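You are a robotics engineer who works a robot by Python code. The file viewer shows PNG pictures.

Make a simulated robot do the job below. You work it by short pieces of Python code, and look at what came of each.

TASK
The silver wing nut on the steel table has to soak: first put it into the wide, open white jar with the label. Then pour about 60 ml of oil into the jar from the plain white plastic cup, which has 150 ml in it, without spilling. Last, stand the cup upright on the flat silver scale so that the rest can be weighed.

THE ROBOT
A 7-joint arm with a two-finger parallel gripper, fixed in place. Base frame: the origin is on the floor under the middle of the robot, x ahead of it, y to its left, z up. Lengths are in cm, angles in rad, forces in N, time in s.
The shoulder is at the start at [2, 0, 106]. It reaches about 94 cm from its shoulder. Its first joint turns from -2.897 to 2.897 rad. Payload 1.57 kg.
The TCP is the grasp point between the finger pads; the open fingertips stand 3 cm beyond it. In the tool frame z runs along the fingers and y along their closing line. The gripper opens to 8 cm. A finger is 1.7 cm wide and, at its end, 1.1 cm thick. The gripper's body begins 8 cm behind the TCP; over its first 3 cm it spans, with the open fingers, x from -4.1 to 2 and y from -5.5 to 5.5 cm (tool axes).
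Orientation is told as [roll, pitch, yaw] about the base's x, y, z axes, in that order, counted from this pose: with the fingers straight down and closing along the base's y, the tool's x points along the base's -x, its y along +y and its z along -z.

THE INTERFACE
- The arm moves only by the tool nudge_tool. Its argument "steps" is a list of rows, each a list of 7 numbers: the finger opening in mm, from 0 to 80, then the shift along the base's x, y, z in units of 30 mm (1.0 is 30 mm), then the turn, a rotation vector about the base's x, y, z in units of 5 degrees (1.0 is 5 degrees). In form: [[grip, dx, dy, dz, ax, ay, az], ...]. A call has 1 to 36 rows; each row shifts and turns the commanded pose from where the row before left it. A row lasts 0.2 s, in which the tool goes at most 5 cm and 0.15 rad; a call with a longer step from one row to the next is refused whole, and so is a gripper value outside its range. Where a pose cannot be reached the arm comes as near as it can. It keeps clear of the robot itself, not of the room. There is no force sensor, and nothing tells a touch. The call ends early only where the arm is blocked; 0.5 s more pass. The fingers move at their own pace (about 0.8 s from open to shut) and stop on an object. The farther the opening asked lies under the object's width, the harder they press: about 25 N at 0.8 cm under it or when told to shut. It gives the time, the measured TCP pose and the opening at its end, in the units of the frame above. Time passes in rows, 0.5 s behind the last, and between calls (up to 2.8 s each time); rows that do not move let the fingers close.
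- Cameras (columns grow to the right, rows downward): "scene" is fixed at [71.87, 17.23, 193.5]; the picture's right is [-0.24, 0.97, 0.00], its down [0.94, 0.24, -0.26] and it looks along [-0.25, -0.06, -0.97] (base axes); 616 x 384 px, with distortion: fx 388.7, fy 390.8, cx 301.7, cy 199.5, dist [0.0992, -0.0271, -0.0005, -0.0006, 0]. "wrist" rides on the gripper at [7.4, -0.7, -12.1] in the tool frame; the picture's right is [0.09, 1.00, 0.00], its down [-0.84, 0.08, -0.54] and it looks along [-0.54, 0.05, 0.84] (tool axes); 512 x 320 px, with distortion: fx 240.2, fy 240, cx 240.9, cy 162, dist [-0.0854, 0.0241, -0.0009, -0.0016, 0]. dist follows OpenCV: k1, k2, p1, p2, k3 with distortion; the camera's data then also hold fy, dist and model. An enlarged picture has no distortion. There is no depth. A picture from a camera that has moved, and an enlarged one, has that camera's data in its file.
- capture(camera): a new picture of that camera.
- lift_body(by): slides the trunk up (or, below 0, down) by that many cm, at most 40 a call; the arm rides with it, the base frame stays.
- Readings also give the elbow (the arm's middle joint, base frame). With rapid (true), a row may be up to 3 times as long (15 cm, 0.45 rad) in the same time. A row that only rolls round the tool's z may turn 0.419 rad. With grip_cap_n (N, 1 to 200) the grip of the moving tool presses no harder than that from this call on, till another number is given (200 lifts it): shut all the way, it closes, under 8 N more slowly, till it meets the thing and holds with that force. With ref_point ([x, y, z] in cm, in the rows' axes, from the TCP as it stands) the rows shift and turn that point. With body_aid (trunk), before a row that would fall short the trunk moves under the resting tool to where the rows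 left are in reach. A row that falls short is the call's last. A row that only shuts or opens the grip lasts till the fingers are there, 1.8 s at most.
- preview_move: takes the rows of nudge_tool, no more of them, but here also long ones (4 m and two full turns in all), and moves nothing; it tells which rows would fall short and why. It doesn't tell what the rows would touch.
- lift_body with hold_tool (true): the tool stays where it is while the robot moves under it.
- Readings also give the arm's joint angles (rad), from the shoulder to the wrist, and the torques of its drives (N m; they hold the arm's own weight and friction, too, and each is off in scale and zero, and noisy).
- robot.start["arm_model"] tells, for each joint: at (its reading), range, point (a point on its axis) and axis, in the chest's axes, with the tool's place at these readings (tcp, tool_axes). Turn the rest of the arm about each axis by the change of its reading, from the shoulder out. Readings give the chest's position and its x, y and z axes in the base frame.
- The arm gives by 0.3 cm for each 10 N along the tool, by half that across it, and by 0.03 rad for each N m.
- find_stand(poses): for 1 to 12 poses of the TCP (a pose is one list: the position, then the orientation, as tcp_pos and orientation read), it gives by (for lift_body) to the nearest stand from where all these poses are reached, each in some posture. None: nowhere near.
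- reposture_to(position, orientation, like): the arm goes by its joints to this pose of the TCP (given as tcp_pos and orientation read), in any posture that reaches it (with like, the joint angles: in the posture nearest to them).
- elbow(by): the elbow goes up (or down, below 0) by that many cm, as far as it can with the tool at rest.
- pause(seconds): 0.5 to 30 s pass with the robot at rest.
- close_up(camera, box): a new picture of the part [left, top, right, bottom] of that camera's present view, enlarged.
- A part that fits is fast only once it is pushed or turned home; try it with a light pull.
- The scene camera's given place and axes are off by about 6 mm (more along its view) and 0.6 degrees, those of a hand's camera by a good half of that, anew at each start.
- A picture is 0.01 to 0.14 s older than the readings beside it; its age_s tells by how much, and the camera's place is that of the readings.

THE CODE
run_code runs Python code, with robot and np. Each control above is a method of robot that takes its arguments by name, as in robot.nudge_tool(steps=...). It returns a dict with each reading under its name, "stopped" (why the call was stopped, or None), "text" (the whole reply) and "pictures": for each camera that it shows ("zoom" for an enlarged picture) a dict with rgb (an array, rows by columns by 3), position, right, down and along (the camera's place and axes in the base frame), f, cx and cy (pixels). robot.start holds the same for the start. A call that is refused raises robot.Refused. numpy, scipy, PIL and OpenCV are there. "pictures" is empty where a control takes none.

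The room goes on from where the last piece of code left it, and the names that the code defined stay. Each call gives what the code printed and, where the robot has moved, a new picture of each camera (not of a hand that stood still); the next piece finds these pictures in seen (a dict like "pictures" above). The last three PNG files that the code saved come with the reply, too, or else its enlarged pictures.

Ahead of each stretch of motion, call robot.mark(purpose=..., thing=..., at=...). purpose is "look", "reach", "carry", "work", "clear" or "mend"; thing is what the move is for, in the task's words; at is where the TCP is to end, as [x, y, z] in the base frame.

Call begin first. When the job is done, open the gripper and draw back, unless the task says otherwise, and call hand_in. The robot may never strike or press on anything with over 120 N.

Request:
begin()

```text
The code runs in /workdir/runs/start0.
clock: 0.0
tcp_pos: [32.6, -26.84, 116.71]
orientation: [0.0, -0.001, 0.0]
width: 8.02
joint angles: [0.88, 0.058, 0.169, 1.689, -0.01, 1.396, -0.709]
joint torques: [0.76, -9.01, 0.74, -7.97, -0.06, 0.18, 0.04]
elbow: [5.87, -3.95, 141.64]
trunk travel left (down, up): [-7.5, 4.0]
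chest position: [0.02, 0.02, 106.09]
chest axes: [[1.0, -0.0002, 0.0], [0.0002, 1.0, 0.0], [0.0, 0.0, 1.0]]
at 0 s; pictures: scene, wrist
```

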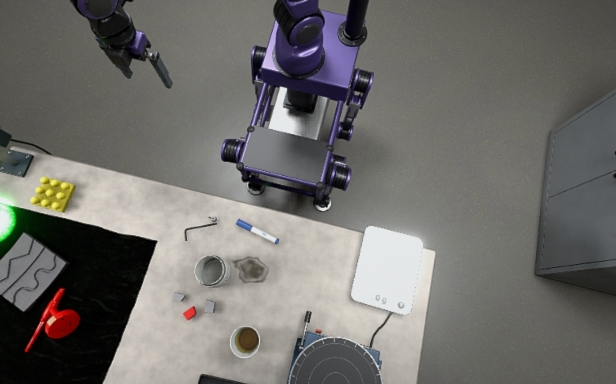

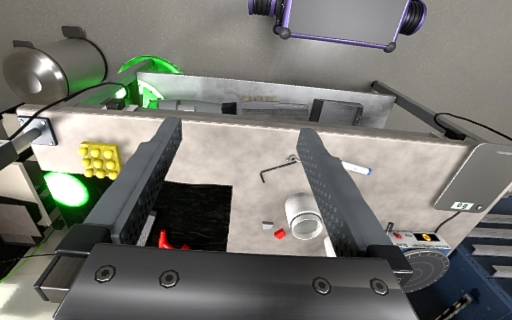

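```python
import pprint
s=robot.start
print(s.keys())
pprint.pprint({k:v for k,v in s.items() if k not in('pictures',)})
for k,p in s['pictures'].items():
    print(k,{a:(b if a!='rgb' else b.shape) for a,b in p.items()})
r=robot.close_up(camera='scene',box=[160,190,320,384])
print({a:(b if a!='rgb' else b.shape) for a,b in r['pictures']['zoom'].items()})
r=robot.close_up(camera='scene',box=[330,210,450,330])
r=robot.close_up(camera='wrist',box=[240,130,400,260])
```

```text
dict_keys(['stopped', 'text', 'clock', 'tcp_pos', 'orientation', 'width', 'joint angles', 'joint torques', 'elbow', 'trunk travel left (down, up)', 'chest position', 'chest axes', 'pictures', 'arm_model'])
{'arm_model': {'at': [0.8793,
                      0.0576,
                      0.1693,
                      1.68913,
                      -0.00977,
                      1.39574,
                      -0.70791],
               'axis': [[0.0, 0.0, -1.0],
                        [0.7702, 0.6378, 0.0],
                        [0.0367, -0.0443, 0.9983],
                        [0.6519, 0.7582, 0.0097],
                        [0.7478, -0.6407, -0.1742],
                        [0.6507, 0.7594, 0.0],
                        [-0.0001, 0.0, -1.0]],
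               'point': [[2.0, 0.0, -15.0],
                         [2.0, 0.0, 0.0],
                         [2.4, -0.48, 10.78],
                         [6.05, -3.94, 35.74],
                         [14.88, -11.55, 37.33],
                         [32.67, -26.8, 33.18],
                         [32.67, -26.8, 26.18]],
               'range': [[-2.86234, 2.86234],
                         [-1.46608, 2.05949],
                         [-2.56563, 2.56563],
                         [0.03491, 2.56563],
                         [-2.86234, 2.86234],
                         [-2.00713, 2.00713],
                         [-3.00197, 3.00197]],
               'slides': [False, False, False, False, False, False, False],
               'tcp': [32.67, -26.8, 10.68],
               'tool_axes': [[-1.0, 0.0005, 0.0001],
                             [0.0005, 1.0, 0.0],
                             [-0.0001, 0.0, -1.0]]},
 'chest axes': [[1.0, -0.0002, 0.0], [0.0002, 1.0, 0.0], [0.0, 0.0, 1.0]],
 'chest position': [0.02, 0.02, 106.09],
 'clock': 0.0,
 'elbow': [5.87, -3.95, 141.64],
 'joint angles': [0.88, 0.058, 0.169, 1.689, -0.01, 1.396, -0.709],
 'joint torques': [0.76, -9.01, 0.74, -7.97, -0.06, 0.18, 0.04],
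 'orientation': [0.0, -0.001, 0.0],
 'stopped': None,
 'tcp_pos': [32.6, -26.84, 116.71],
 'text': 'clock: 0.0\n'
         'tcp_pos: [32.6, -26.84, 116.71]\n'
         'orientation: [0.0, -0.001, 0.0]\n'
         'width: 8.02\n'
         'joint angles: [0.88, 0.058, 0.169, 1.689, -0.01, 1.396, -0.709]\n'
         'joint torques: [0.76, -9.01, 0.74, -7.97, -0.06, 0.18, 0.04]\n'
         'elbow: [5.87, -3.95, 141.64]\n'
         'trunk travel left (down, up): [-7.5, 4.0]\n'
         'chest position: [0.02, 0.02, 106.09]\n'
         'chest axes: [[1.0, -0.0002, 0.0], [0.0002, 1.0, 0.0], [0.0, 0.0, '
         '1.0]]',
 'trunk travel left (down, up)': [-7.5, 4.0],
 'width': 8.02}
scene {'position': array([ 71.87,  17.23, 193.5 ]), 'right': array([-0.2439,  0.9698,  0.    ]), 'down': array([ 0.9377,  0.2358, -0.255 ]), 'along': array([-0.2473, -0.0622, -0.9669]), 'f': 388.7, 'cx': 301.7, 'cy': 199.5, 'fy': 390.8, 'dist': array([ 0.0992, -0.0271, -0.0005, -0.0006,  0.    ]), 'model': 'radial', 'age_s': 0.116, 'rgb': (384, 616, 3)}
wrist {'position': array([ 25.37, -27.42, 128.62]), 'right': array([-8.980e-02,  9.959e-01, -3.000e-04]), 'down': array([0.8373, 0.0757, 0.5416]), 'along': array([ 0.5394,  0.0483, -0.8407]), 'f': 240.2, 'cx': 240.9, 'cy': 162.0, 'fy': 240.0, 'dist': array([-0.0854,  0.0241, -0.0009, -0.0016,  0.    ]), 'model': 'radial', 'age_s': 0.122, 'rgb': (320, 512, 3)}
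{'position': array([ 71.87,  17.23, 193.5 ]), 'right': array([-0.2439,  0.9698,  0.    ]), 'down': array([ 0.9377,  0.2358, -0.255 ]), 'along': array([-0.2473, -0.0622, -0.9669]), 'f': 790.0, 'cx': 431.4, 'cy': 19.0, 'age_s': 0.116, 'rgb': (385, 616, 3)}
at 0 s; pictures: 002_zoom.png, 003_zoom.png, 004_zoom.png
```

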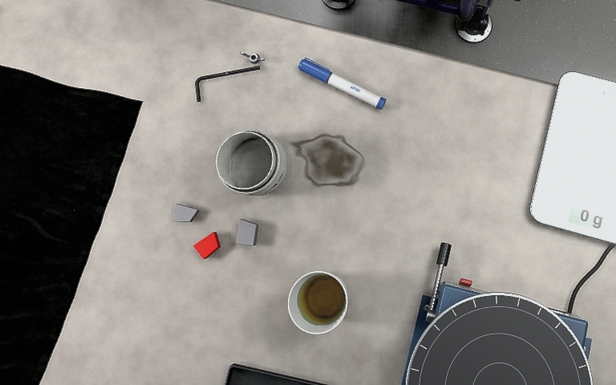

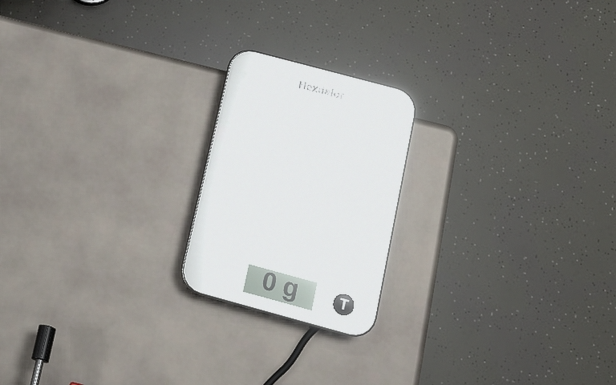

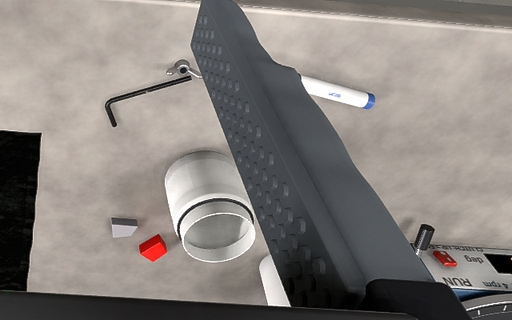

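```python
from PIL import Image
import cv2
Z={}
def cu(name,cam,box):
    r=robot.close_up(camera=cam,box=box); Z[name]=r['pictures']['zoom']; 
    p=Z[name]; print(name,p['rgb'].shape,p['f'],p['cx'],p['cy']); return p
cu('s_nut','scene',[175,205,245,250])
cu('s_jar','scene',[172,245,252,295])
cu('s_cup','scene',[205,317,285,367])
```

```text
s_nut (385, 616, 3) 3353.8 1092.3 -47.0
s_jar (385, 616, 3) 3014.0 995.8 -346.8
s_cup (385, 616, 3) 3033.2 743.8 -896.8
at 0 s; pictures: 005_zoom.png, 006_zoom.png, 007_zoom.png
```

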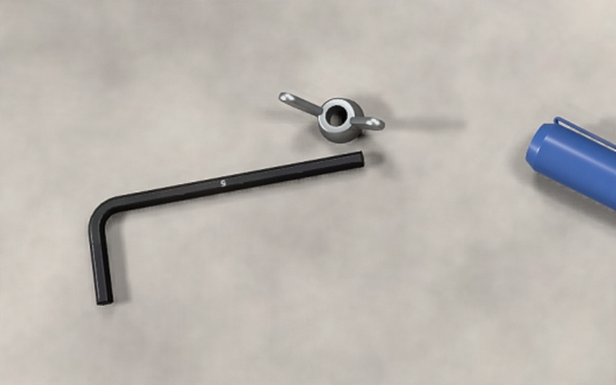

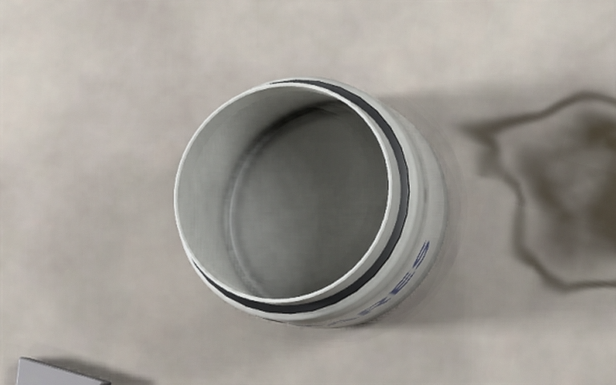

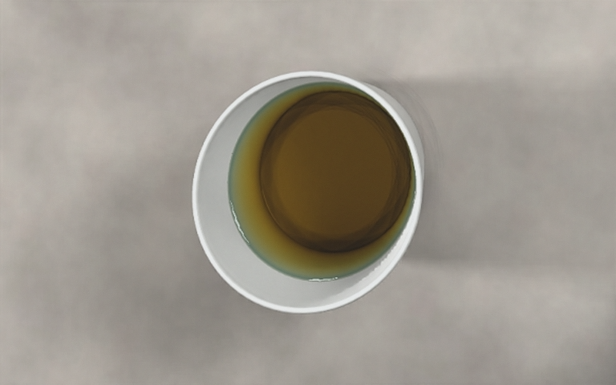

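```python
cu('w_nut','wrist',[250,140,330,190])
cu('w_jar','wrist',[255,185,355,247])
cu('w_scale','wrist',[390,135,512,235])
```

```text
w_nut (320, 512, 3) 1512.6 -57.5 140.5
w_jar (320, 512, 3) 1185.7 -69.9 -113.8
w_scale (320, 512, 3) 707.4 -364.8 85.1
at 0 s; pictures: 008_zoom.png, 009_zoom.png, 010_zoom.png
```

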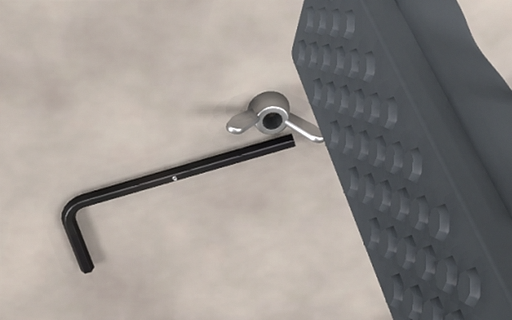

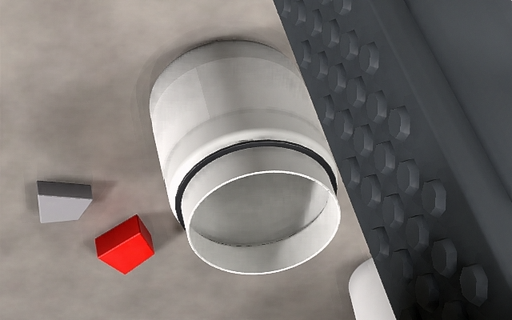

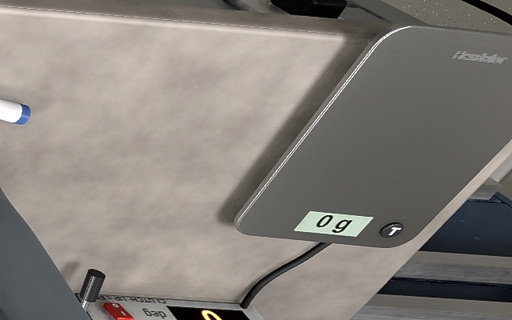

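```python
def ray(p,u,v):
    if 'dist' in p and p.get('dist') is not None:
        K=np.array([[p['f'],0,p['cx']],[0,p['fy'],p['cy']],[0,0,1]])
        x,y=cv2.undistortPoints(np.array([[[u,v]]],float),K,np.array(p['dist']))[0,0]
    else:
        x=(u-p['cx'])/p['f']; y=(v-p['cy'])/p['f']
    d=x*np.array(p['right'])+y*np.array(p['down'])+np.array(p['along'])
    return np.array(p['position'],float),d/np.linalg.norm(d)
def onz(p,u,v,z):
    o,d=ray(p,u,v); return o+d*(z-o[2])/d[2]
def tri(*obs):
    A=np.zeros((3,3));b=np.zeros(3);R=[]
    for p,u,v in obs:
        o,d=ray(p,u,v);M=np.eye(3)-np.outer(d,d);A+=M;b+=M@o;R.append((o,M))
    X=np.linalg.solve(A,b)
    return X.round(2),[round(float(np.linalg.norm(M@(X-o))),2) for o,M in R]
def proj(p,X):
    X=np.atleast_2d(X)-np.array(p['position'])
    x=X@np.array(p['right']);y=X@np.array(p['down']);z=X@np.array(p['along'])
    x=x/z;y=y/z
    if p.get('dist') is not None:
        k1,k2,p1,p2,k3=p['dist'];r2=x*x+y*y;g=1+k1*r2+k2*r2**2+k3*r2**3
        x,y=x*g+2*p1*x*y+p2*(r2+2*x*x),y*g+p1*(r2+2*y*y)+2*p2*x*y
        return np.stack([p['f']*x+p['cx'],p['fy']*y+p['cy']],1)
    return np.stack([p['f']*x+p['cx'],p['f']*y+p['cy']],1)
print('nut hole',tri((Z['s_nut'],336.5,114.5),(Z['w_nut'],272,121)))
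print('wing L',tri((Z['s_nut'],285,97),(Z['w_nut'],233,129)))
print('key 5',tri((Z['s_nut'],223,183.5),(Z['w_nut'],174.5,178.5)))
print('key end',tri((Z['s_nut'],363,159),(Z['w_nut'],294,141)))
print('key end2',tri((Z['s_nut'],105,303),(Z['w_nut'],88,271)))
print('jar',tri((Z['s_jar'],283,192),(Z['w_jar'],263,222)))
S0=robot.start['pictures']['scene'];W0=robot.start['pictures']['wrist']
cu('s_scale','scene',[330,210,450,330])
print('T',tri((Z['s_scale'],343,304),(Z['w_scale'],392,230)))
print('disp',tri((Z['s_scale'],248,264),(Z['w_scale'],308,211)))
print('disp',tri((Z['s_scale'],317,282),(Z['w_scale'],374,217)))
print('txt',tri((Z['s_scale'],301,85),(Z['w_scale'],458,55)))
```

```text
nut hole (array([ 54.51, -13.12,  80.95]), [0.75, 0.75])
wing L (array([ 54.48, -14.75,  81.79]), [0.77, 0.77])
key 5 (array([ 57.71, -16.22,  80.51]), [0.79, 0.79])
key end (array([ 55.68, -11.93,  80.37]), [0.76, 0.76])
key end2 (array([ 62.63, -18.87,  80.27]), [0.79, 0.79])
jar (array([69.19, -7.85, 89.05]), [0.75, 0.75])
s_scale (385, 616, 3) 1266.9 23.6 -33.7
T (array([65.  , 44.02, 82.08]), [0.66, 0.66])
disp (array([63.73, 35.56, 81.78]), [0.63, 0.63])
disp (array([63.74, 41.56, 81.96]), [0.65, 0.65])
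txt (array([47.36, 36.93, 82.03]), [0.63, 0.63])
at 0 s; pictures: 011_zoom.png
```

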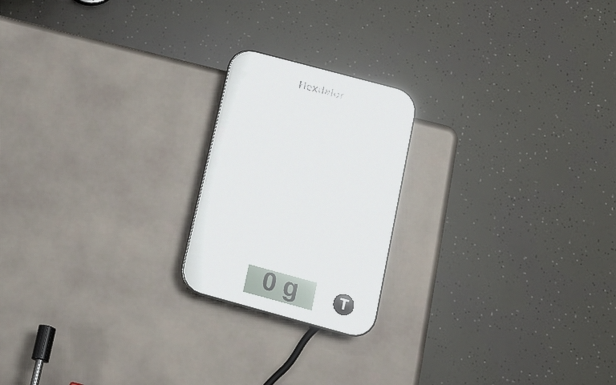

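```python
from scipy.spatial.transform import Rotation as Rot
R0=np.diag([-1.,1,-1])
def toolR(ori): return Rot.from_euler('xyz',ori).as_matrix()@R0
for z in (88,90,92): print('cup rim',onz(Z['s_cup'],308,192,z))
print('cup bottom',onz(Z['s_cup'],335,172,80.3))
for n,(u,v,z) in dict(marker1=(237,221,81),marker2=(278,241,81),g1=(179,297,81),g2=(210,306,81),red=(190,313,81),lever=(308,312,86),lever2=(303,345,86),tt=(335,378,88),ttedge=(292,360,86),tray=(200,375,82),tray2=(245,383,82),edge1=(150,182,80),edge2=(435,252,80),edge3=(418,383,80),stain=(251,269,80)).items(): print(n,onz(S0,u,v,z).round(1))
for n,(u,v) in dict(a=(235,50),b=(417,90),c=(374,340),d=(180,290)).items(): print(n,onz(Z['s_scale'],u,v,82).round(1))
tcp=np.array(s['tcp_pos']);R=toolR(s['orientation'])
def draw(p,pts,name,scale=1,col=(255,0,0)):
    im=cv2.resize(np.ascontiguousarray(p['rgb']),None,fx=scale,fy=scale,interpolation=cv2.INTER_CUBIC)
    for u,v in proj(p,pts):
        cv2.circle(im,(int(round((u+.5)*scale-.5)),int(round((v+.5)*scale-.5))),1,col,-1)
    Image.fromarray(im).save(name)
pts=[tcp+R@np.array([x,y,z]) for x in(-.85,.85) for y in(-4,4,-5.1,5.1) for z in (3,)]+[tcp+R@np.array([0,y,z]) for y in(-4,4) for z in range(-8,4)]
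cu('s_hand','scene',[70,0,200,100])
draw(Z['s_hand'],pts,'a.png',2)
draw(W0,pts,'b.png',2.5)
```

```text
cup rim [84.2636777   5.57847204 88.        ]
cup rim [84.02872647  5.79935408 90.        ]
cup rim [83.79377523  6.02023613 92.        ]
cup bottom [84.29451571  5.46636974 80.3       ]
marker1 [54.  -6.9 81. ]
marker2 [56.8  6.3 81. ]
g1 [ 78.3 -16.2  81. ]
g2 [78.6 -7.2 81. ]
red [ 81.6 -11.9  81. ]
lever [73.6 19.4 86. ]
lever2 [81.7 20.  86. ]
tt [86.8 29.4 88. ]
ttedge [85.7 18.2 86. ]
tray [95.3 -4.1 82. ]
tray2 [94.4  7.8 82. ]
edge1 [ 48.7 -35.7  80. ]
edge2 [48.6 51.  80. ]
edge3 [83.5 51.7 80. ]
stain [66.3  0.8 80. ]
a [46.2 30.3 82. ]
b [45.8 46.7 82. ]
c [67.8 46.7 82. ]
d [67.8 30.  82. ]
s_hand (385, 616, 3) 1538.4 946.0 762.8
at 0 s; pictures: a.png, b.png
```

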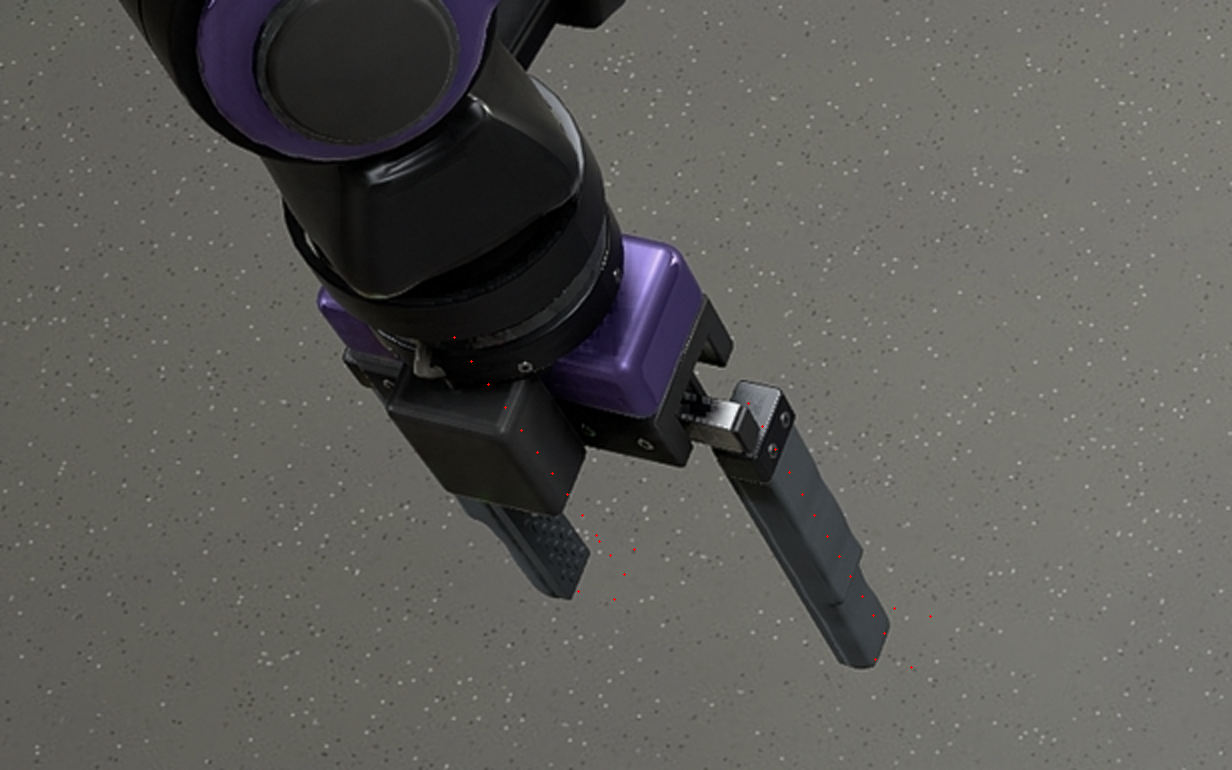

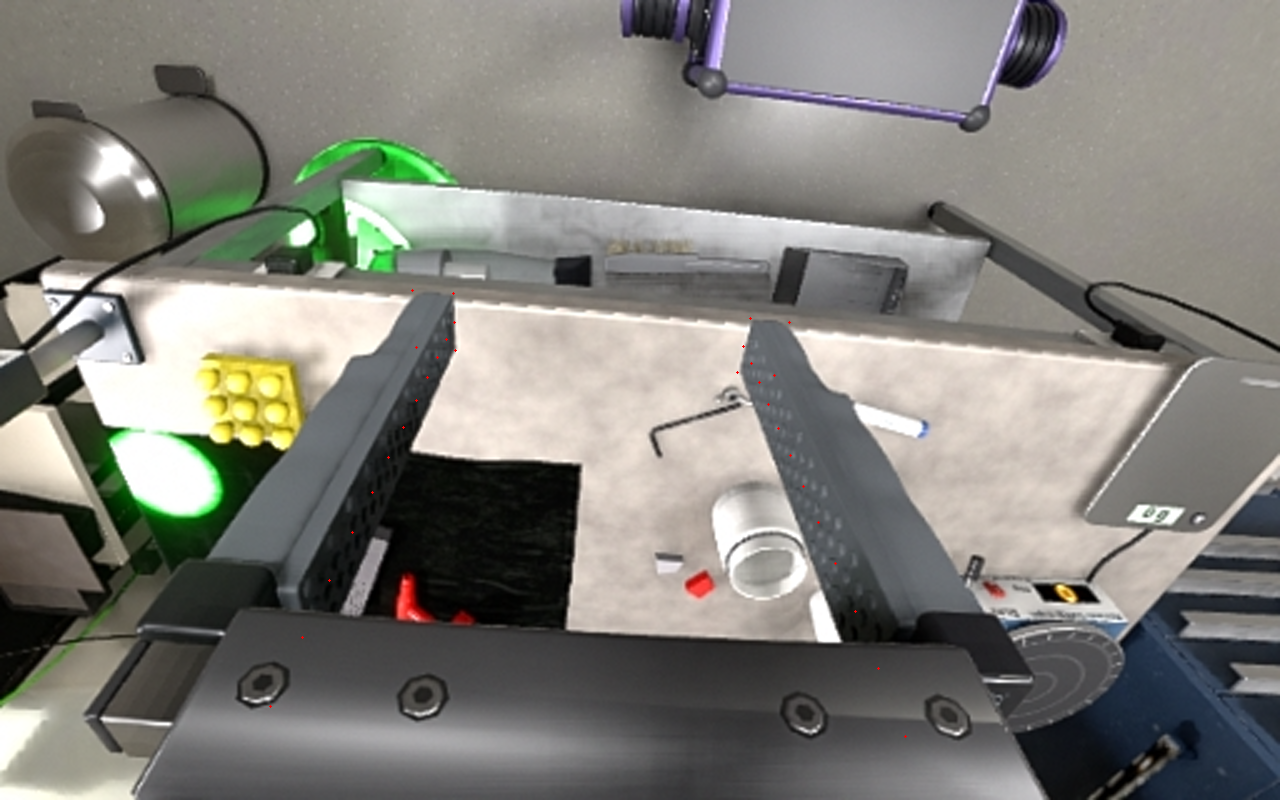

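```python
from scipy.spatial.transform import Slerp
st={'p':np.array(s['tcp_pos'],float),'R':toolR(s['orientation']),'g':80.0,'last':s}
def mkrows(P,Rs,G,p0=None,Rp=None):
    p=st['p'] if p0 is None else p0; R=st['R'] if Rp is None else Rp; rows=[]
    for q,Q,g in zip(P,Rs,G):
        w=Rot.from_matrix(Q@R.T).as_rotvec()
        rows.append([float(g)]+list(map(float,(np.array(q)-p)/3))+list(map(float,np.degrees(w)/5)))
        p=np.array(q,float);R=Q
    return rows
def show(r):
    print({k:r[k] for k in('stopped','clock','tcp_pos','orientation','width','joint angles','joint torques','elbow','trunk travel left (down, up)') if k in r})
def run(P,Rs,G,**kw):
    rows=mkrows(P,Rs,G)
    r=robot.nudge_tool(steps=rows,**kw)
    st['last']=r; st['g']=G[-1]
    if r['stopped']: 
        st['p']=np.array(r['tcp_pos']);st['R']=toolR(r['orientation']);print(r['text'])
    else:
        st['p']=np.array(P[-1],float);st['R']=Rs[-1]
    show(r)
    print('err',(np.array(r['tcp_pos'])-P[-1]).round(2),np.degrees(Rot.from_matrix(toolR(r['orientation'])@Rs[-1].T).as_rotvec()).round(2))
    return r
def ease(n):
    t=np.arange(1,n+1)/n; return 0.5*t+0.5*(3*t*t-2*t**3) if n<4 else 0.25*t+0.75*(3*t*t-2*t**3)
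def bez(ctrl,t):
    c=[np.array(x,float) for x in ctrl]
    while len(c)>1: c=[(1-t)*a+t*b for a,b in zip(c[:-1],c[1:])]
    return c[0]
def seg(ctrl,Ra,Rb,ga,gb,n):
    tt=np.linspace(0,1,200);C=np.array([bez(ctrl,t) for t in tt]);L=np.r_[0,np.cumsum(np.linalg.norm(np.diff(C,axis=0),axis=1))]
    e=ease(n);w=Rot.from_matrix(Rb@Ra.T).as_rotvec()
    P=[bez(ctrl,np.interp(x*L[-1],L,tt) if L[-1]>1e-6 else x) for x in e]
    return P,[Rot.from_rotvec(w*x).as_matrix()@Ra for x in e],[gb]*n
P,Rs,G=seg([st['p'],[50,-15,106],[54.2,-12.4,91]],st['R'],toolR([0,0,0]),80,50,12)
print(robot.preview_move(steps=mkrows(P,Rs,G))['text'])
robot.mark(purpose='reach',thing='silver wing nut',at=[54.2,-12.4,83.7])
r=run(P,Rs,G)
W1=r['pictures'].get('wrist');S1=r['pictures'].get('scene');r1=r
print(r['pictures'].keys())
```

```text
every row is in reach
{'stopped': None, 'clock': 2.9, 'tcp_pos': [54.42, -12.3, 91.05], 'orientation': [0.0, -0.001, -0.002], 'width': 5.02, 'joint angles': [0.414, 0.653, 0.255, 1.613, -0.195, 0.902, -0.086], 'joint torques': [1.52, -17.44, 2.13, -6.56, -0.06, 0.07, 0.01], 'elbow': [24.85, -9.11, 132.32], 'trunk travel left (down, up)': [-7.5, 4.0]}
err [0.22 0.1  0.05] [-0.   -0.06 -0.11]
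dict_keys([])
at 3 s; pictures: scene, wrist
```

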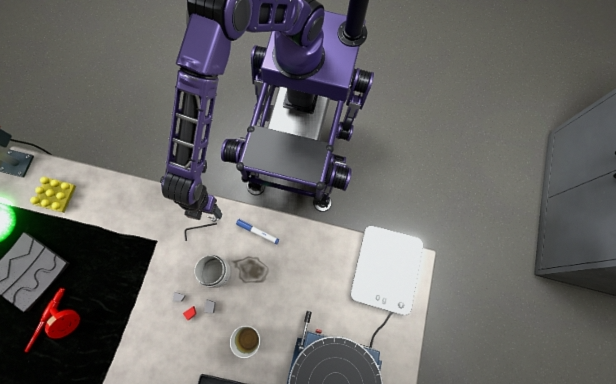

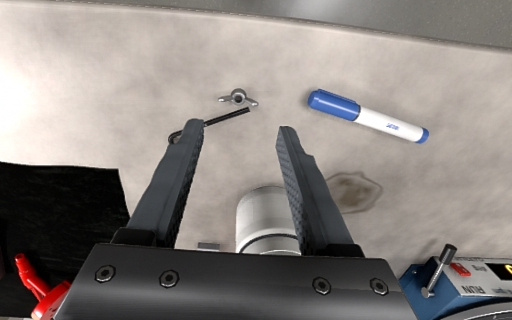

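```python
W1=seen['wrist'];S1=seen['scene']
print({a:(b if a!='rgb' else b.shape) for a,b in W1.items()})
cu('w1_nut','wrist',[197,75,282,128])
cu('w1_mid','wrist',[150,70,450,260])
cu('s1_hand','scene',[160,180,260,243])
```

```text
{'position': array([ 47.  , -12.8 , 103.18]), 'right': array([-0.091 ,  0.9958, -0.0021]), 'down': array([0.8367, 0.0776, 0.5422]), 'along': array([ 0.54  ,  0.0476, -0.8403]), 'f': 240.2, 'cx': 240.9, 'cy': 162.0, 'fy': 240.0, 'dist': array([-0.0854,  0.0241, -0.0009, -0.0016,  0.    ]), 'model': 'radial', 'age_s': 0.117, 'rgb': (320, 512, 3)}
w1_nut (320, 512, 3) 1419.7 263.9 521.1
w1_mid (320, 512, 3) 377.4 152.5 154.3
s1_hand (385, 616, 3) 2392.4 866.4 119.3
at 3 s; pictures: 016_zoom.png, 017_zoom.png, 018_zoom.png
```

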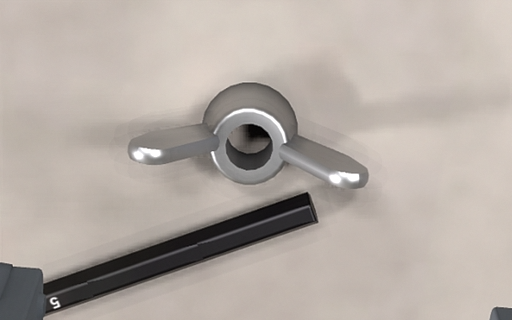

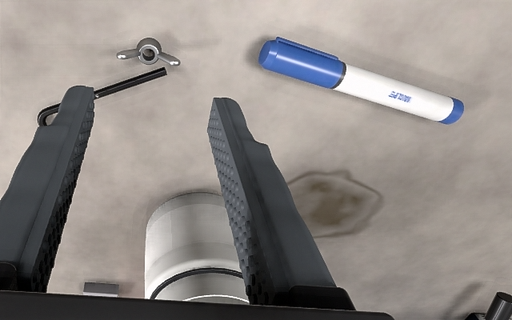

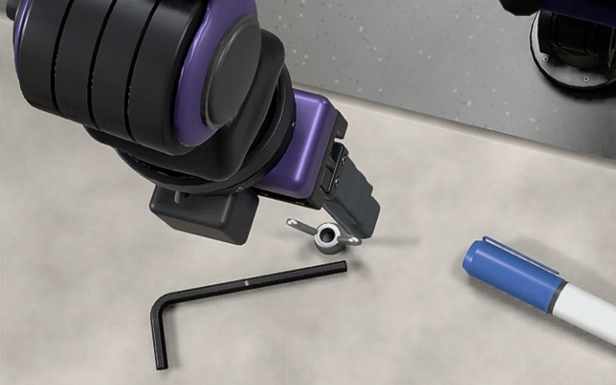

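```python
print('nut hole',tri((Z['w_nut'],272,121),(Z['w1_nut'],249.5,147)),tri((Z['s_nut'],336.5,114.5),(Z['w1_nut'],249.5,147)))
print('key5',tri((Z['w_nut'],174.5,178.5),(Z['w1_nut'],55,302)),tri((Z['s_nut'],223,183.5),(Z['w1_nut'],55,302)))
def ortho(p,x0,x1,y0,y1,z,res=0.1):
    xs=np.arange(x0,x1,res);ys=np.arange(y0,y1,res)
    X,Y=np.meshgrid(xs,ys,indexing='ij')
    uv=proj(p,np.stack([X.ravel(),Y.ravel(),np.full(X.size,z)],1)).astype(np.float32)
    return cv2.remap(np.ascontiguousarray(p['rgb']),uv[:,0].reshape(X.shape),uv[:,1].reshape(X.shape),cv2.INTER_CUBIC)
ims=[ortho(p,45,85,-45,45,80,0.08) for p in (S0,W0,W1)]
Image.fromarray(np.vstack(ims)).save('a.png')
```

```text
nut hole (array([ 54.43, -12.38,  80.28]), [0.04, 0.04]) (array([ 54.61, -13.04,  81.11]), [0.74, 0.74])
key5 (array([ 57.53, -15.54,  80.08]), [0.08, 0.08]) (array([ 57.9 , -16.28,  80.11]), [0.74, 0.74])
at 3 s; pictures: a.png
```

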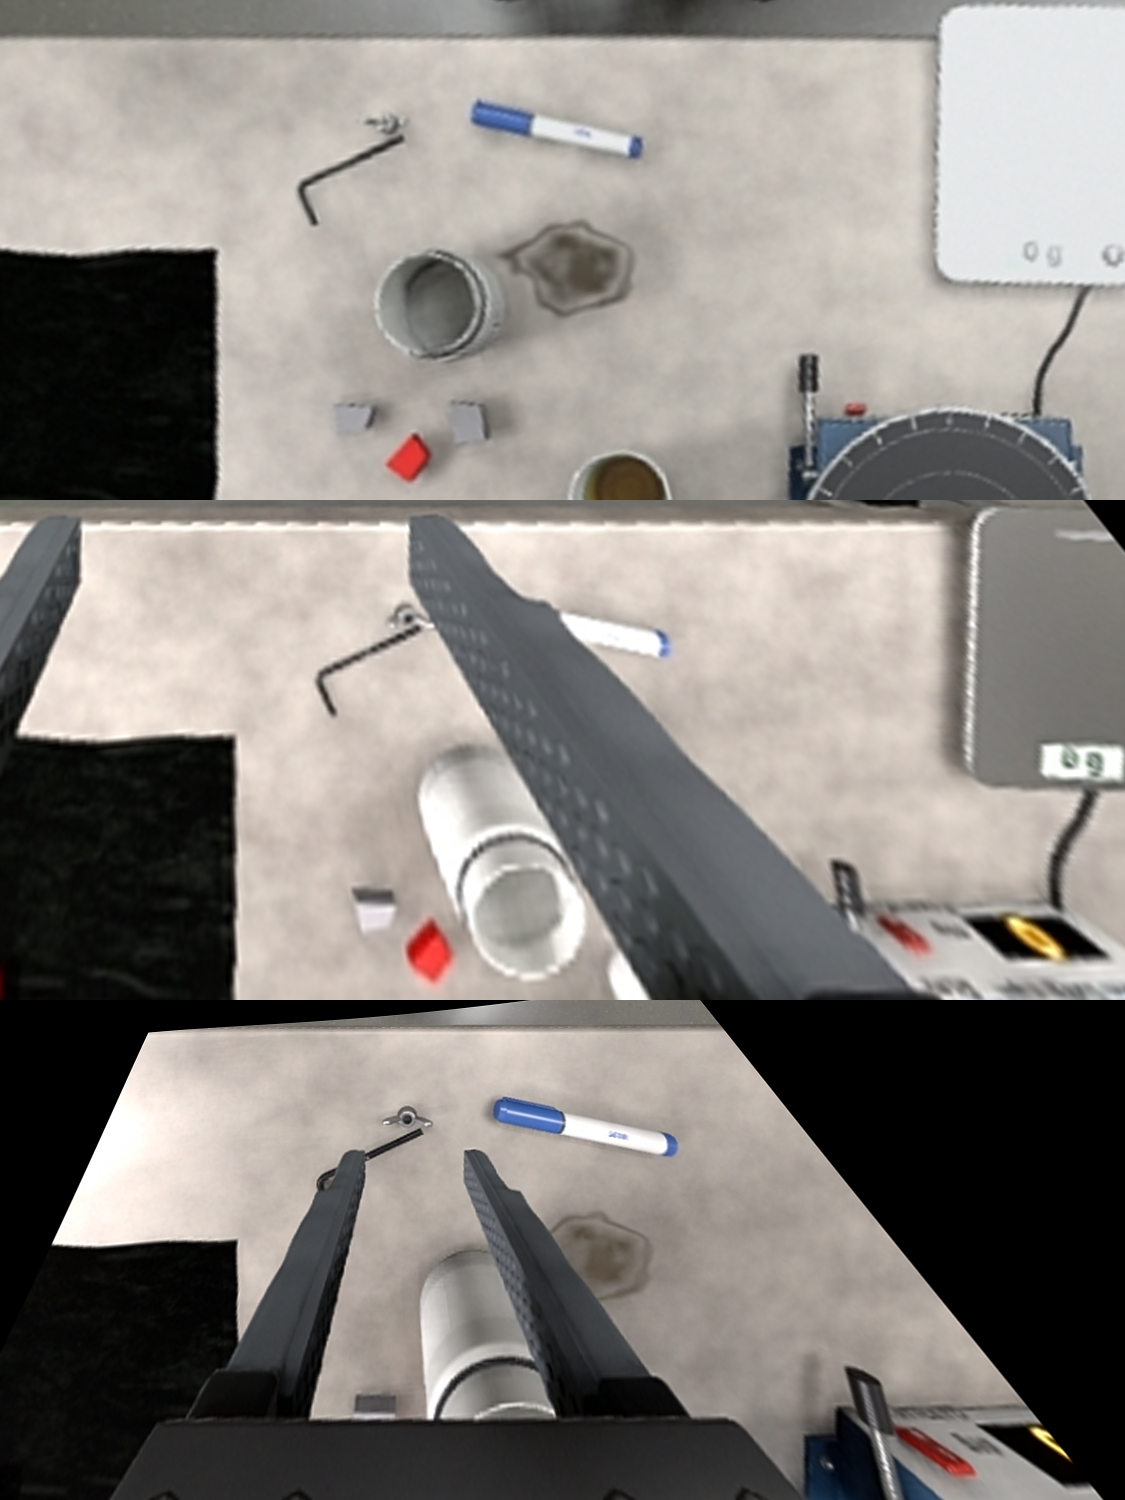

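```python
from scipy.optimize import least_squares
from scipy import ndimage as ndi
def tabmask(im):
    f=im.astype(float);g=f.mean(2)
    m=(g>140)&(g<246)&(f[...,0]-f[...,2]>4)&(f[...,0]-f[...,2]<32)
    m=ndi.binary_opening(ndi.binary_closing(m,iterations=1),iterations=2)
    return ndi.binary_erosion(m,iterations=5)
def bp(im,m):
    g=np.log(im.astype(float).mean(2)+1);m=m.astype(float)
    a=ndi.gaussian_filter(g*m,2.0)/(ndi.gaussian_filter(m,2.0)+1e-6);b=ndi.gaussian_filter(g*m,10)/(ndi.gaussian_filter(m,10)+1e-6)
    return ((a-b)*m).astype(np.float32)
def match(pa,pb,z=79.8,reg=(46,100,-50,45),h=22,sr=28,step=20,thr=0.75):
    res=.1;A=ortho(pa,*reg,z,res);B=ortho(pb,*reg,z,res);ma,mb=tabmask(A),tabmask(B);a,b=bp(A,ma),bp(B,mb);out=[]
    for i in range(h,A.shape[0]-h,step):
        for j in range(h,A.shape[1]-h,step):
            if ma[i-h:i+h+1,j-h:j+h+1].mean()<0.97: continue
            i0,j0=max(i-h-sr,0),max(j-h-sr,0)
            c=cv2.matchTemplate(b[i0:i+h+sr+1,j0:j+h+sr+1],a[i-h:i+h+1,j-h:j+h+1],cv2.TM_CCOEFF_NORMED)
            k,l=np.unravel_index(c.argmax(),c.shape)
            if c[k,l]<thr or k in(0,c.shape[0]-1) or l in(0,c.shape[1]-1): continue
            dk=.5*(c[k-1,l]-c[k+1,l])/(c[k-1,l]-2*c[k,l]+c[k+1,l]);dl=.5*(c[k,l-1]-c[k,l+1])/(c[k,l-1]-2*c[k,l]+c[k,l+1])
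            ii,jj=i0+k+h+dk,j0+l+h+dl
            if mb[int(ii)-h:int(ii)+h+1,int(jj)-h:int(jj)+h+1].mean()<0.93: continue
            Xa=np.array([reg[0]+i*res,reg[2]+j*res,z]);Xb=np.array([reg[0]+ii*res,reg[2]+jj*res,z])
            out.append((proj(pa,Xa)[0],proj(pb,Xb)[0],Xa,Xb-Xa,c[k,l]))
    return out
M={}
for n,(a,b) in dict(w1s=(W1,S0),w0s=(W0,S0),w1w0=(W1,W0)).items():
    M[n]=(a,b,match(a,b));print(n,len(M[n][2]))
    for m in M[n][2][::max(1,len(M[n][2])//15)]: print(m[2][:2].round(1),m[3][:2].round(2),round(float(m[4]),2))
```

```text
w1s 90
[ 50.2 -29.8] [ 0.69 -1.51] 0.88
[ 50.2 -13.8] [ 0.55 -1.46] 0.93
[50.2  4.2] [ 0.63 -1.4 ] 0.83
[ 52.2 -25.8] [ 0.62 -1.56] 0.81
[52.2  6.2] [ 0.42 -1.59] 0.8
[ 54.2 -21.8] [ 0.57 -1.54] 0.92
[ 56.2 -23.8] [ 0.54 -1.53] 0.91
[ 58.2 -23.8] [ 0.56 -1.53] 0.93
[ 60.2 -27.8] [ 0.52 -1.56] 0.92
[60.2 16.2] [ 0.63 -1.51] 0.92
[62.2 18.2] [ 0.67 -1.5 ] 0.96
[64.2 20.2] [ 0.71 -1.52] 0.94
[66.2 22.2] [ 0.71 -1.45] 0.97
[68.2 24.2] [ 0.73 -1.41] 0.98
[70.2 24.2] [ 0.7  -1.37] 0.96
w0s 216
[ 50.2 -35.8] [ 0.81 -1.66] 0.92
[50.2  6.2] [ 0.84 -1.23] 0.9
[ 52.2 -31.8] [ 0.81 -1.64] 0.92
[52.2 16.2] [ 0.79 -1.15] 0.92
[ 54.2 -21.8] [ 0.8  -1.51] 0.95
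[ 56.2 -31.8] [ 0.81 -1.68] 0.97
[56.2 28.2] [ 0.9  -1.27] 0.94
[58.2 22.2] [ 0.9  -1.11] 0.95
[60.2 10.2] [ 0.92 -1.15] 0.89
[62.2 12.2] [ 0.84 -1.2 ] 0.88
[64.2 22.2] [ 0.99 -1.06] 0.92
[ 68.2 -21.8] [ 1.   -1.51] 0.96
[70.2 22.2] [ 0.94 -0.97] 0.85
[72.2 36.2] [ 0.94 -0.92] 0.88
[ 84.2 -21.8] [ 1.22 -1.49] 0.93
[ 88.2 -13.8] [ 1.39 -1.3 ] 0.87
w1w0 84
[ 50.2 -29.8] [-0.12  0.03] 0.87
[ 50.2 -15.8] [-0.21 -0.01] 0.86
[ 52.2 -29.8] [-0.48  0.01] 0.83
[ 52.2 -19.8] [-0.24 -0.04] 0.95
[52.2  8.2] [-0.16 -0.34] 0.93
[ 54.2 -21.8] [-0.24 -0.06] 0.93
[ 56.2 -25.8] [-0.31  0.1 ] 0.91
[56.2 16.2] [-0.19 -0.32] 0.97
[58.2 16.2] [-0.2  -0.34] 0.96
[ 60.2 -23.8] [-0.37  0.01] 0.96
[60.2 18.2] [-0.23 -0.37] 0.97
[62.2 18.2] [-0.24 -0.37] 0.97
[64.2 18.2] [-0.24 -0.36] 0.98
[66.2 18.2] [-0.27 -0.37] 0.96
[68.2 18.2] [-0.31 -0.36] 0.93
[70.2 18.2] [-0.39 -0.29] 0.89
[ 72.2 -15.8] [-0.54 -0.17] 0.91
at 3 s; pictures: none, as the robot has not moved
```

```python
cu('w1_tip','wrist',[160,105,330,211])
p=Z['w1_tip']
print(p['position'],W1['position'],p['along'],W1['along'])
rr=robot.capture(camera='wrist'); print(rr.keys(), rr.get('tcp_pos'), rr.get('orientation'))
camR=lambda p: np.stack([p['right'],p['down'],p['along']],1)
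Rt0=toolR(s['orientation']);t0=np.array(s['tcp_pos'])
print(Rt0.T@(W0['position']-t0), Rt0.T@camR(W0))
Rt1=toolR(r1['orientation']);t1=np.array(r1['tcp_pos'])
print(Rt1.T@(W1['position']-t1), Rt1.T@camR(W1))
MR=Rt0.T@camR(W0); Mp=np.array([7.4,-.7,-12.1])
def toolof(p):
    R=camR(p)@MR.T; return np.array(p['position'])-R@Mp,R
t,R=toolof(p);print(t)
pts=[t+R@np.array([x,y,z]) for x in(-.85,.85) for y in(-2.51,2.51,-3.61,3.61) for z in (3,)]+[t+R@np.array([x,y,z]) for x in (-.85,.85) for y in(-2.51,2.51) for z in range(-8,4)]
draw(p,pts,'a.png',2.5)
draw(Z['s1_hand'],pts,'b.png',2)
```

```text
w1_tip (320, 512, 3) 712.3 242.8 171.7
[ 47.   -12.8  103.18] [ 47.   -12.8  103.18] [ 0.54    0.0476 -0.8403] [ 0.54    0.0476 -0.8403]
dict_keys(['stopped', 'text', 'taken', 'pictures']) None None
[  7.21808639  -0.58       -11.91722404] [[ 8.98002551e-02 -8.37841181e-01 -5.38559030e-01]
 [ 9.95900000e-01  7.57000000e-02  4.83000000e-02]
 [ 2.10199865e-04 -5.40762429e-01  8.41238980e-01]]
[  7.40685145  -0.51483899 -12.13741292] [[ 0.09299347 -0.83708491 -0.53906315]
 [ 0.99561601  0.07927324  0.0486799 ]
 [ 0.00200701 -0.54136319  0.84083948]]
[ 54.42097673 -12.11168506  91.0918782 ]
at 3 s; pictures: a.png, b.png
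```

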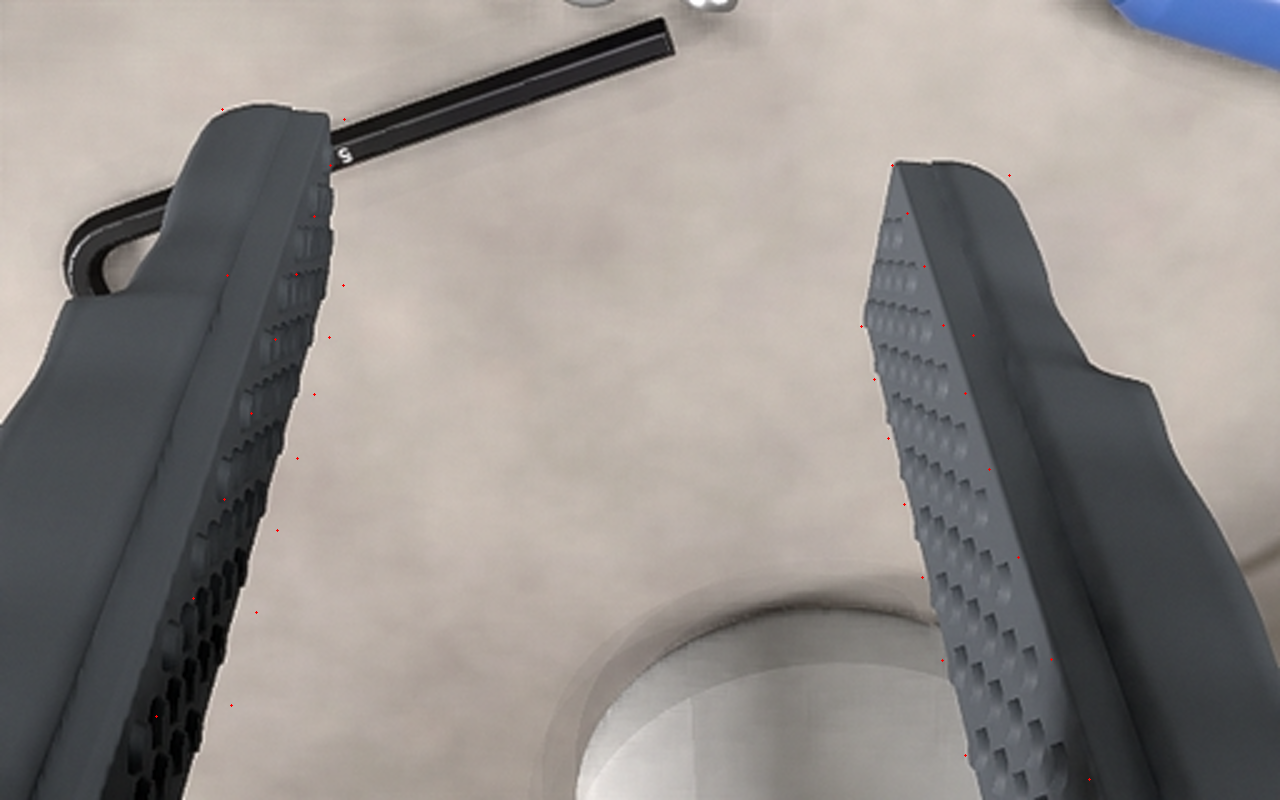

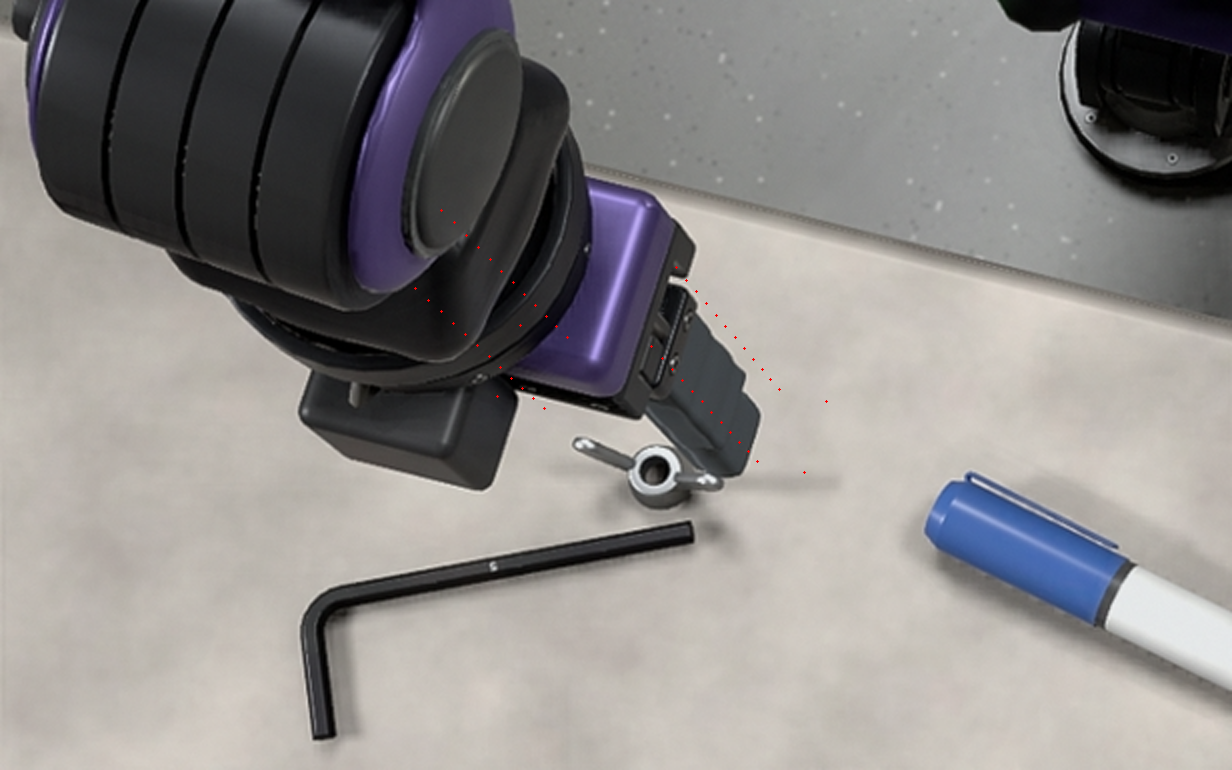

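```python
MR=np.array([[0.0905,-0.8375,-0.5388],[0.9958,0.0765,0.0484],[0.0005,-0.541,0.841]]);U,_,Vt=np.linalg.svd(MR);MR=U@Vt
def orth(R): U,_,Vt=np.linalg.svd(R);return U@Vt
def toolest(p,r):
    Ra=orth(camR(p))@MR.T;Rb=toolR(r['orientation'])
    R=orth(Ra+Rb); return (np.array(p['position'])-Ra@Mp+np.array(r['tcp_pos']))/2,R
views={'W0':toolest(W0,s),'W1':toolest(W1,r1)}
def setpose(p,pos,R):
    q=dict(p);q['position']=pos;q['right'],q['down'],q['along']=R.T;return q
def nd(p,u,v):
    o,d=ray(p,u,v);c=camR(p).T@d;return c/c[2]
planar=[]
for n,(va,vb) in dict(w1s=('W1','S'),w0s=('W0','S'),w1w0=('W1','W0')).items():
    a,b,ms=M[n]
    for m in ms: planar.append((va,nd(a,*m[0]),vb,nd(b,*m[1])))
free=[[('S',nd(Z['s_nut'],336.5,114.5)),('W0',nd(Z['w_nut'],272,121)),('W1',nd(Z['w1_nut'],249.5,147))],
      [('S',nd(Z['s_nut'],223,183.5)),('W0',nd(Z['w_nut'],174.5,178.5)),('W1',nd(Z['w1_nut'],55,302))],
      [('S',nd(Z['s_scale'],343,304)),('W0',nd(Z['w_scale'],392,230))],
      [('S',nd(Z['s_scale'],248,264)),('W0',nd(Z['w_scale'],308,211))],
      [('S',nd(Z['s_scale'],317,282)),('W0',nd(Z['w_scale'],374,217))]]
tips=[(nd(Z['w1_tip'],328/2.5,114/2.5),[.85,-2.55,3]),(nd(Z['w1_tip'],897/2.5,162/2.5),[.85,2.55,3]),(nd(Z['w1_tip'],865/2.5,322/2.5),[-.85,2.55,3]),(nd(Z['w1_tip'],332/2.5,268/2.5),[-.85,-2.55,3])]
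stips=[('W0',nd(Z['s_hand'],589/2,552/2),[.85,-4.05,3]),('W0',nd(Z['s_hand'],572/2,598/2),[-.85,-4.05,3])]
rv=lambda w: Rot.from_rotvec(w).as_matrix()
def cams(x):
    C={'S':(S0['position']+x[0:3],orth(camR(S0))@rv(x[3:6]))};T={}
    for i,(k,(t,R)) in enumerate(views.items()):
        e=x[13+6*i:19+6*i];t=t+e[:3];R=rv(e[3:])@R;T[k]=(t,R)
        C[k]=(t+R@(Mp+x[6:9]),R@MR@rv(x[9:12]))
    return C,T
def tri2(C,obs):
    A=np.zeros((3,3));b=np.zeros(3)
    for k,c in obs:
        o,R=C[k];d=R@c;d/=np.linalg.norm(d);Mx=(np.eye(3)-np.outer(d,d))*(0.3 if k=='S' else 1);A+=Mx;b+=Mx@o
    return np.linalg.solve(A,b)
def res(x):
    C,T=cams(x);z=x[12];out=[x[0:3]/.45,x[3:6]/np.radians(.4),x[6:9]/.22,x[9:12]/np.radians(.25)]
    for i in range(len(views)): out+=[x[13+6*i:16+6*i]/.07,x[16+6*i:19+6*i]/.0015]
    for va,ca,vb,cb in planar:
        pts=[]
        for k,c in((va,ca),(vb,cb)):
            o,R=C[k];d=R@c;pts.append(o+d*(z-o[2])/d[2])
        e=(pts[0]-pts[1])[:2]/.12; out.append(e/np.sqrt(np.sqrt(1+e@e)))
    for obs in free:
        X=tri2(C,obs)
        for k,c in obs:
            o,R=C[k];q=R.T@(X-o);out.append((q[:2]-c[:2]*q[2])/.05)
    for c,X in tips:
        q=(MR@rv(x[9:12])).T@(np.array(X)-Mp-x[6:9]);out.append((q[:2]-c[:2]*q[2])/.07)
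    for k,c,X in stips:
        t,R=T[k];o,Rc=C['S'];q=Rc.T@(t+R@np.array(X)-o);out.append((q[:2]-c[:2]*q[2])/.1)
    return np.concatenate(out)
def BA():
    global xs,C,T
    x0=np.zeros(13+6*len(views));x0[12]=80
    sol=least_squares(res,x0,x_scale=np.r_[[.3]*3,[.005]*3,[.2]*3,[.005]*3,.3,([.1]*3+[.002]*3)*len(views)]);xs=sol.x
    sd=np.sqrt(np.diag(np.linalg.inv(sol.jac.T@sol.jac)))
    print('cost',sol.cost,len(sol.fun));print('scene',xs[:3].round(2),np.degrees(xs[3:6]).round(2),'wrist',xs[6:9].round(2),np.degrees(xs[9:12]).round(2),'z',xs[12].round(2),'+-',sd[12].round(2));print(xs[13:].reshape(-1,6).round(3))
    C,T=cams(xs)
    for o in free: print(tri2(C,o).round(2))
BA()
fix=lambda p,k: setpose(p,*C[k])
```

```text
cost 58.483965379795585 840
scene [-0.19 -0.06 -0.17] [ 0.03  0.69 -0.14] wrist [-0.01  0.03  0.06] [-0.25 -0.01 -0.02] z 79.87 +- 0.11
[[ 0.022  0.011  0.026  0.    -0.001  0.   ]
 [-0.018 -0.009 -0.022 -0.     0.    -0.   ]]
[ 54.38 -12.45  80.78]
[ 57.54 -15.55  80.42]
[64.93 44.95 82.11]
[63.68 36.45 81.77]
[63.68 42.48 81.97]
at 3 s; pictures: none, as the robot has not moved
```

```python
sn,wn,w1n=fix(Z['s_nut'],'S'),fix(Z['w_nut'],'W0'),fix(Z['w1_nut'],'W1')
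print('L',tri((sn,286,97),(w1n,147,152),(wn,234,128)),'R',tri((sn,372,123),(w1n,347,178)))
for z in (81.0,81.3):print(z,onz(w1n,128,150,z).round(2),onz(w1n,369,178,z).round(2))
print('key corner',onz(w1n,307,193,80.0).round(2),onz(w1n,318,222,80.3).round(2),onz(w1n,130,256,80.0).round(2))
print('hub base',onz(w1n,250,82,79.95).round(2),onz(w1n,203,125,79.95).round(2),onz(w1n,298,130,79.95).round(2))
def circ(c,r,n=90):
    a=np.linspace(0,2*np.pi,n,endpoint=False);return np.stack([c[0]+r*np.cos(a),c[1]+r*np.sin(a),np.full(n,c[2])],1)
def fitcirc(obs,x0,z=None):
    def f(x):
        zz=x[3] if z is None else z
        return np.array([np.linalg.norm(onz(p,u,v,zz)[:2]-x[:2])-x[2] for p,pts in obs for u,v in pts])
    so=least_squares(f,x0);return so.x.round(2),np.abs(so.fun).max().round(2)
sj,wj=fix(Z['s_jar'],'S'),fix(Z['w_jar'],'W0')
print('jar rim',fitcirc([(sj,[(174,197),(297,82),(393,190),(277,304),(205,120),(202,273),(360,268),(367,113)]),(wj,[(186,225),(265,171),(340,215),(250,274),(208,187),(310,256),(205,262)])],[69,-7,3.6,89]))
w1m=fix(Z['w1_mid'],'W1')
print('jar base',fitcirc([(wj,[(226,39),(180,55),(270,48),(158,85)]),(fix(Z['w1_tip'],'W1'),[(815/2.5,606/2.5),(680/2.5,645/2.5),(935/2.5,625/2.5),(600/2.5,720/2.5)])],[69,-7,4],z=79.9))
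draw(sj,np.vstack([circ([68.9,-7.0,89.1],3.68),circ([68.9,-7,79.9],4.1)]),'a.png',2)
```

```text
L (array([ 54.34, -14.03,  81.57]), [0.02, 0.03, 0.02]) R (array([ 54.48, -10.92,  81.51]), [0.0, 0.0])
81.0 [ 54.52 -14.39  81.  ] [ 54.63 -10.53  81.  ]
81.3 [ 54.42 -14.37  81.3 ] [ 54.52 -10.56  81.3 ]
key corner [ 55.33 -11.43  80.  ] [ 55.7  -11.21  80.3 ] [ 56.73 -14.36  80.  ]
hub base [ 53.57 -12.54  79.95] [ 54.34 -13.25  79.95] [ 54.29 -11.69  79.95]
jar rim (array([69.04, -7.2 ,  3.74, 89.13]), np.float64(0.15))
jar base (array([68.95, -7.26,  3.78]), np.float64(0.19))
at 3 s; pictures: a.png
```

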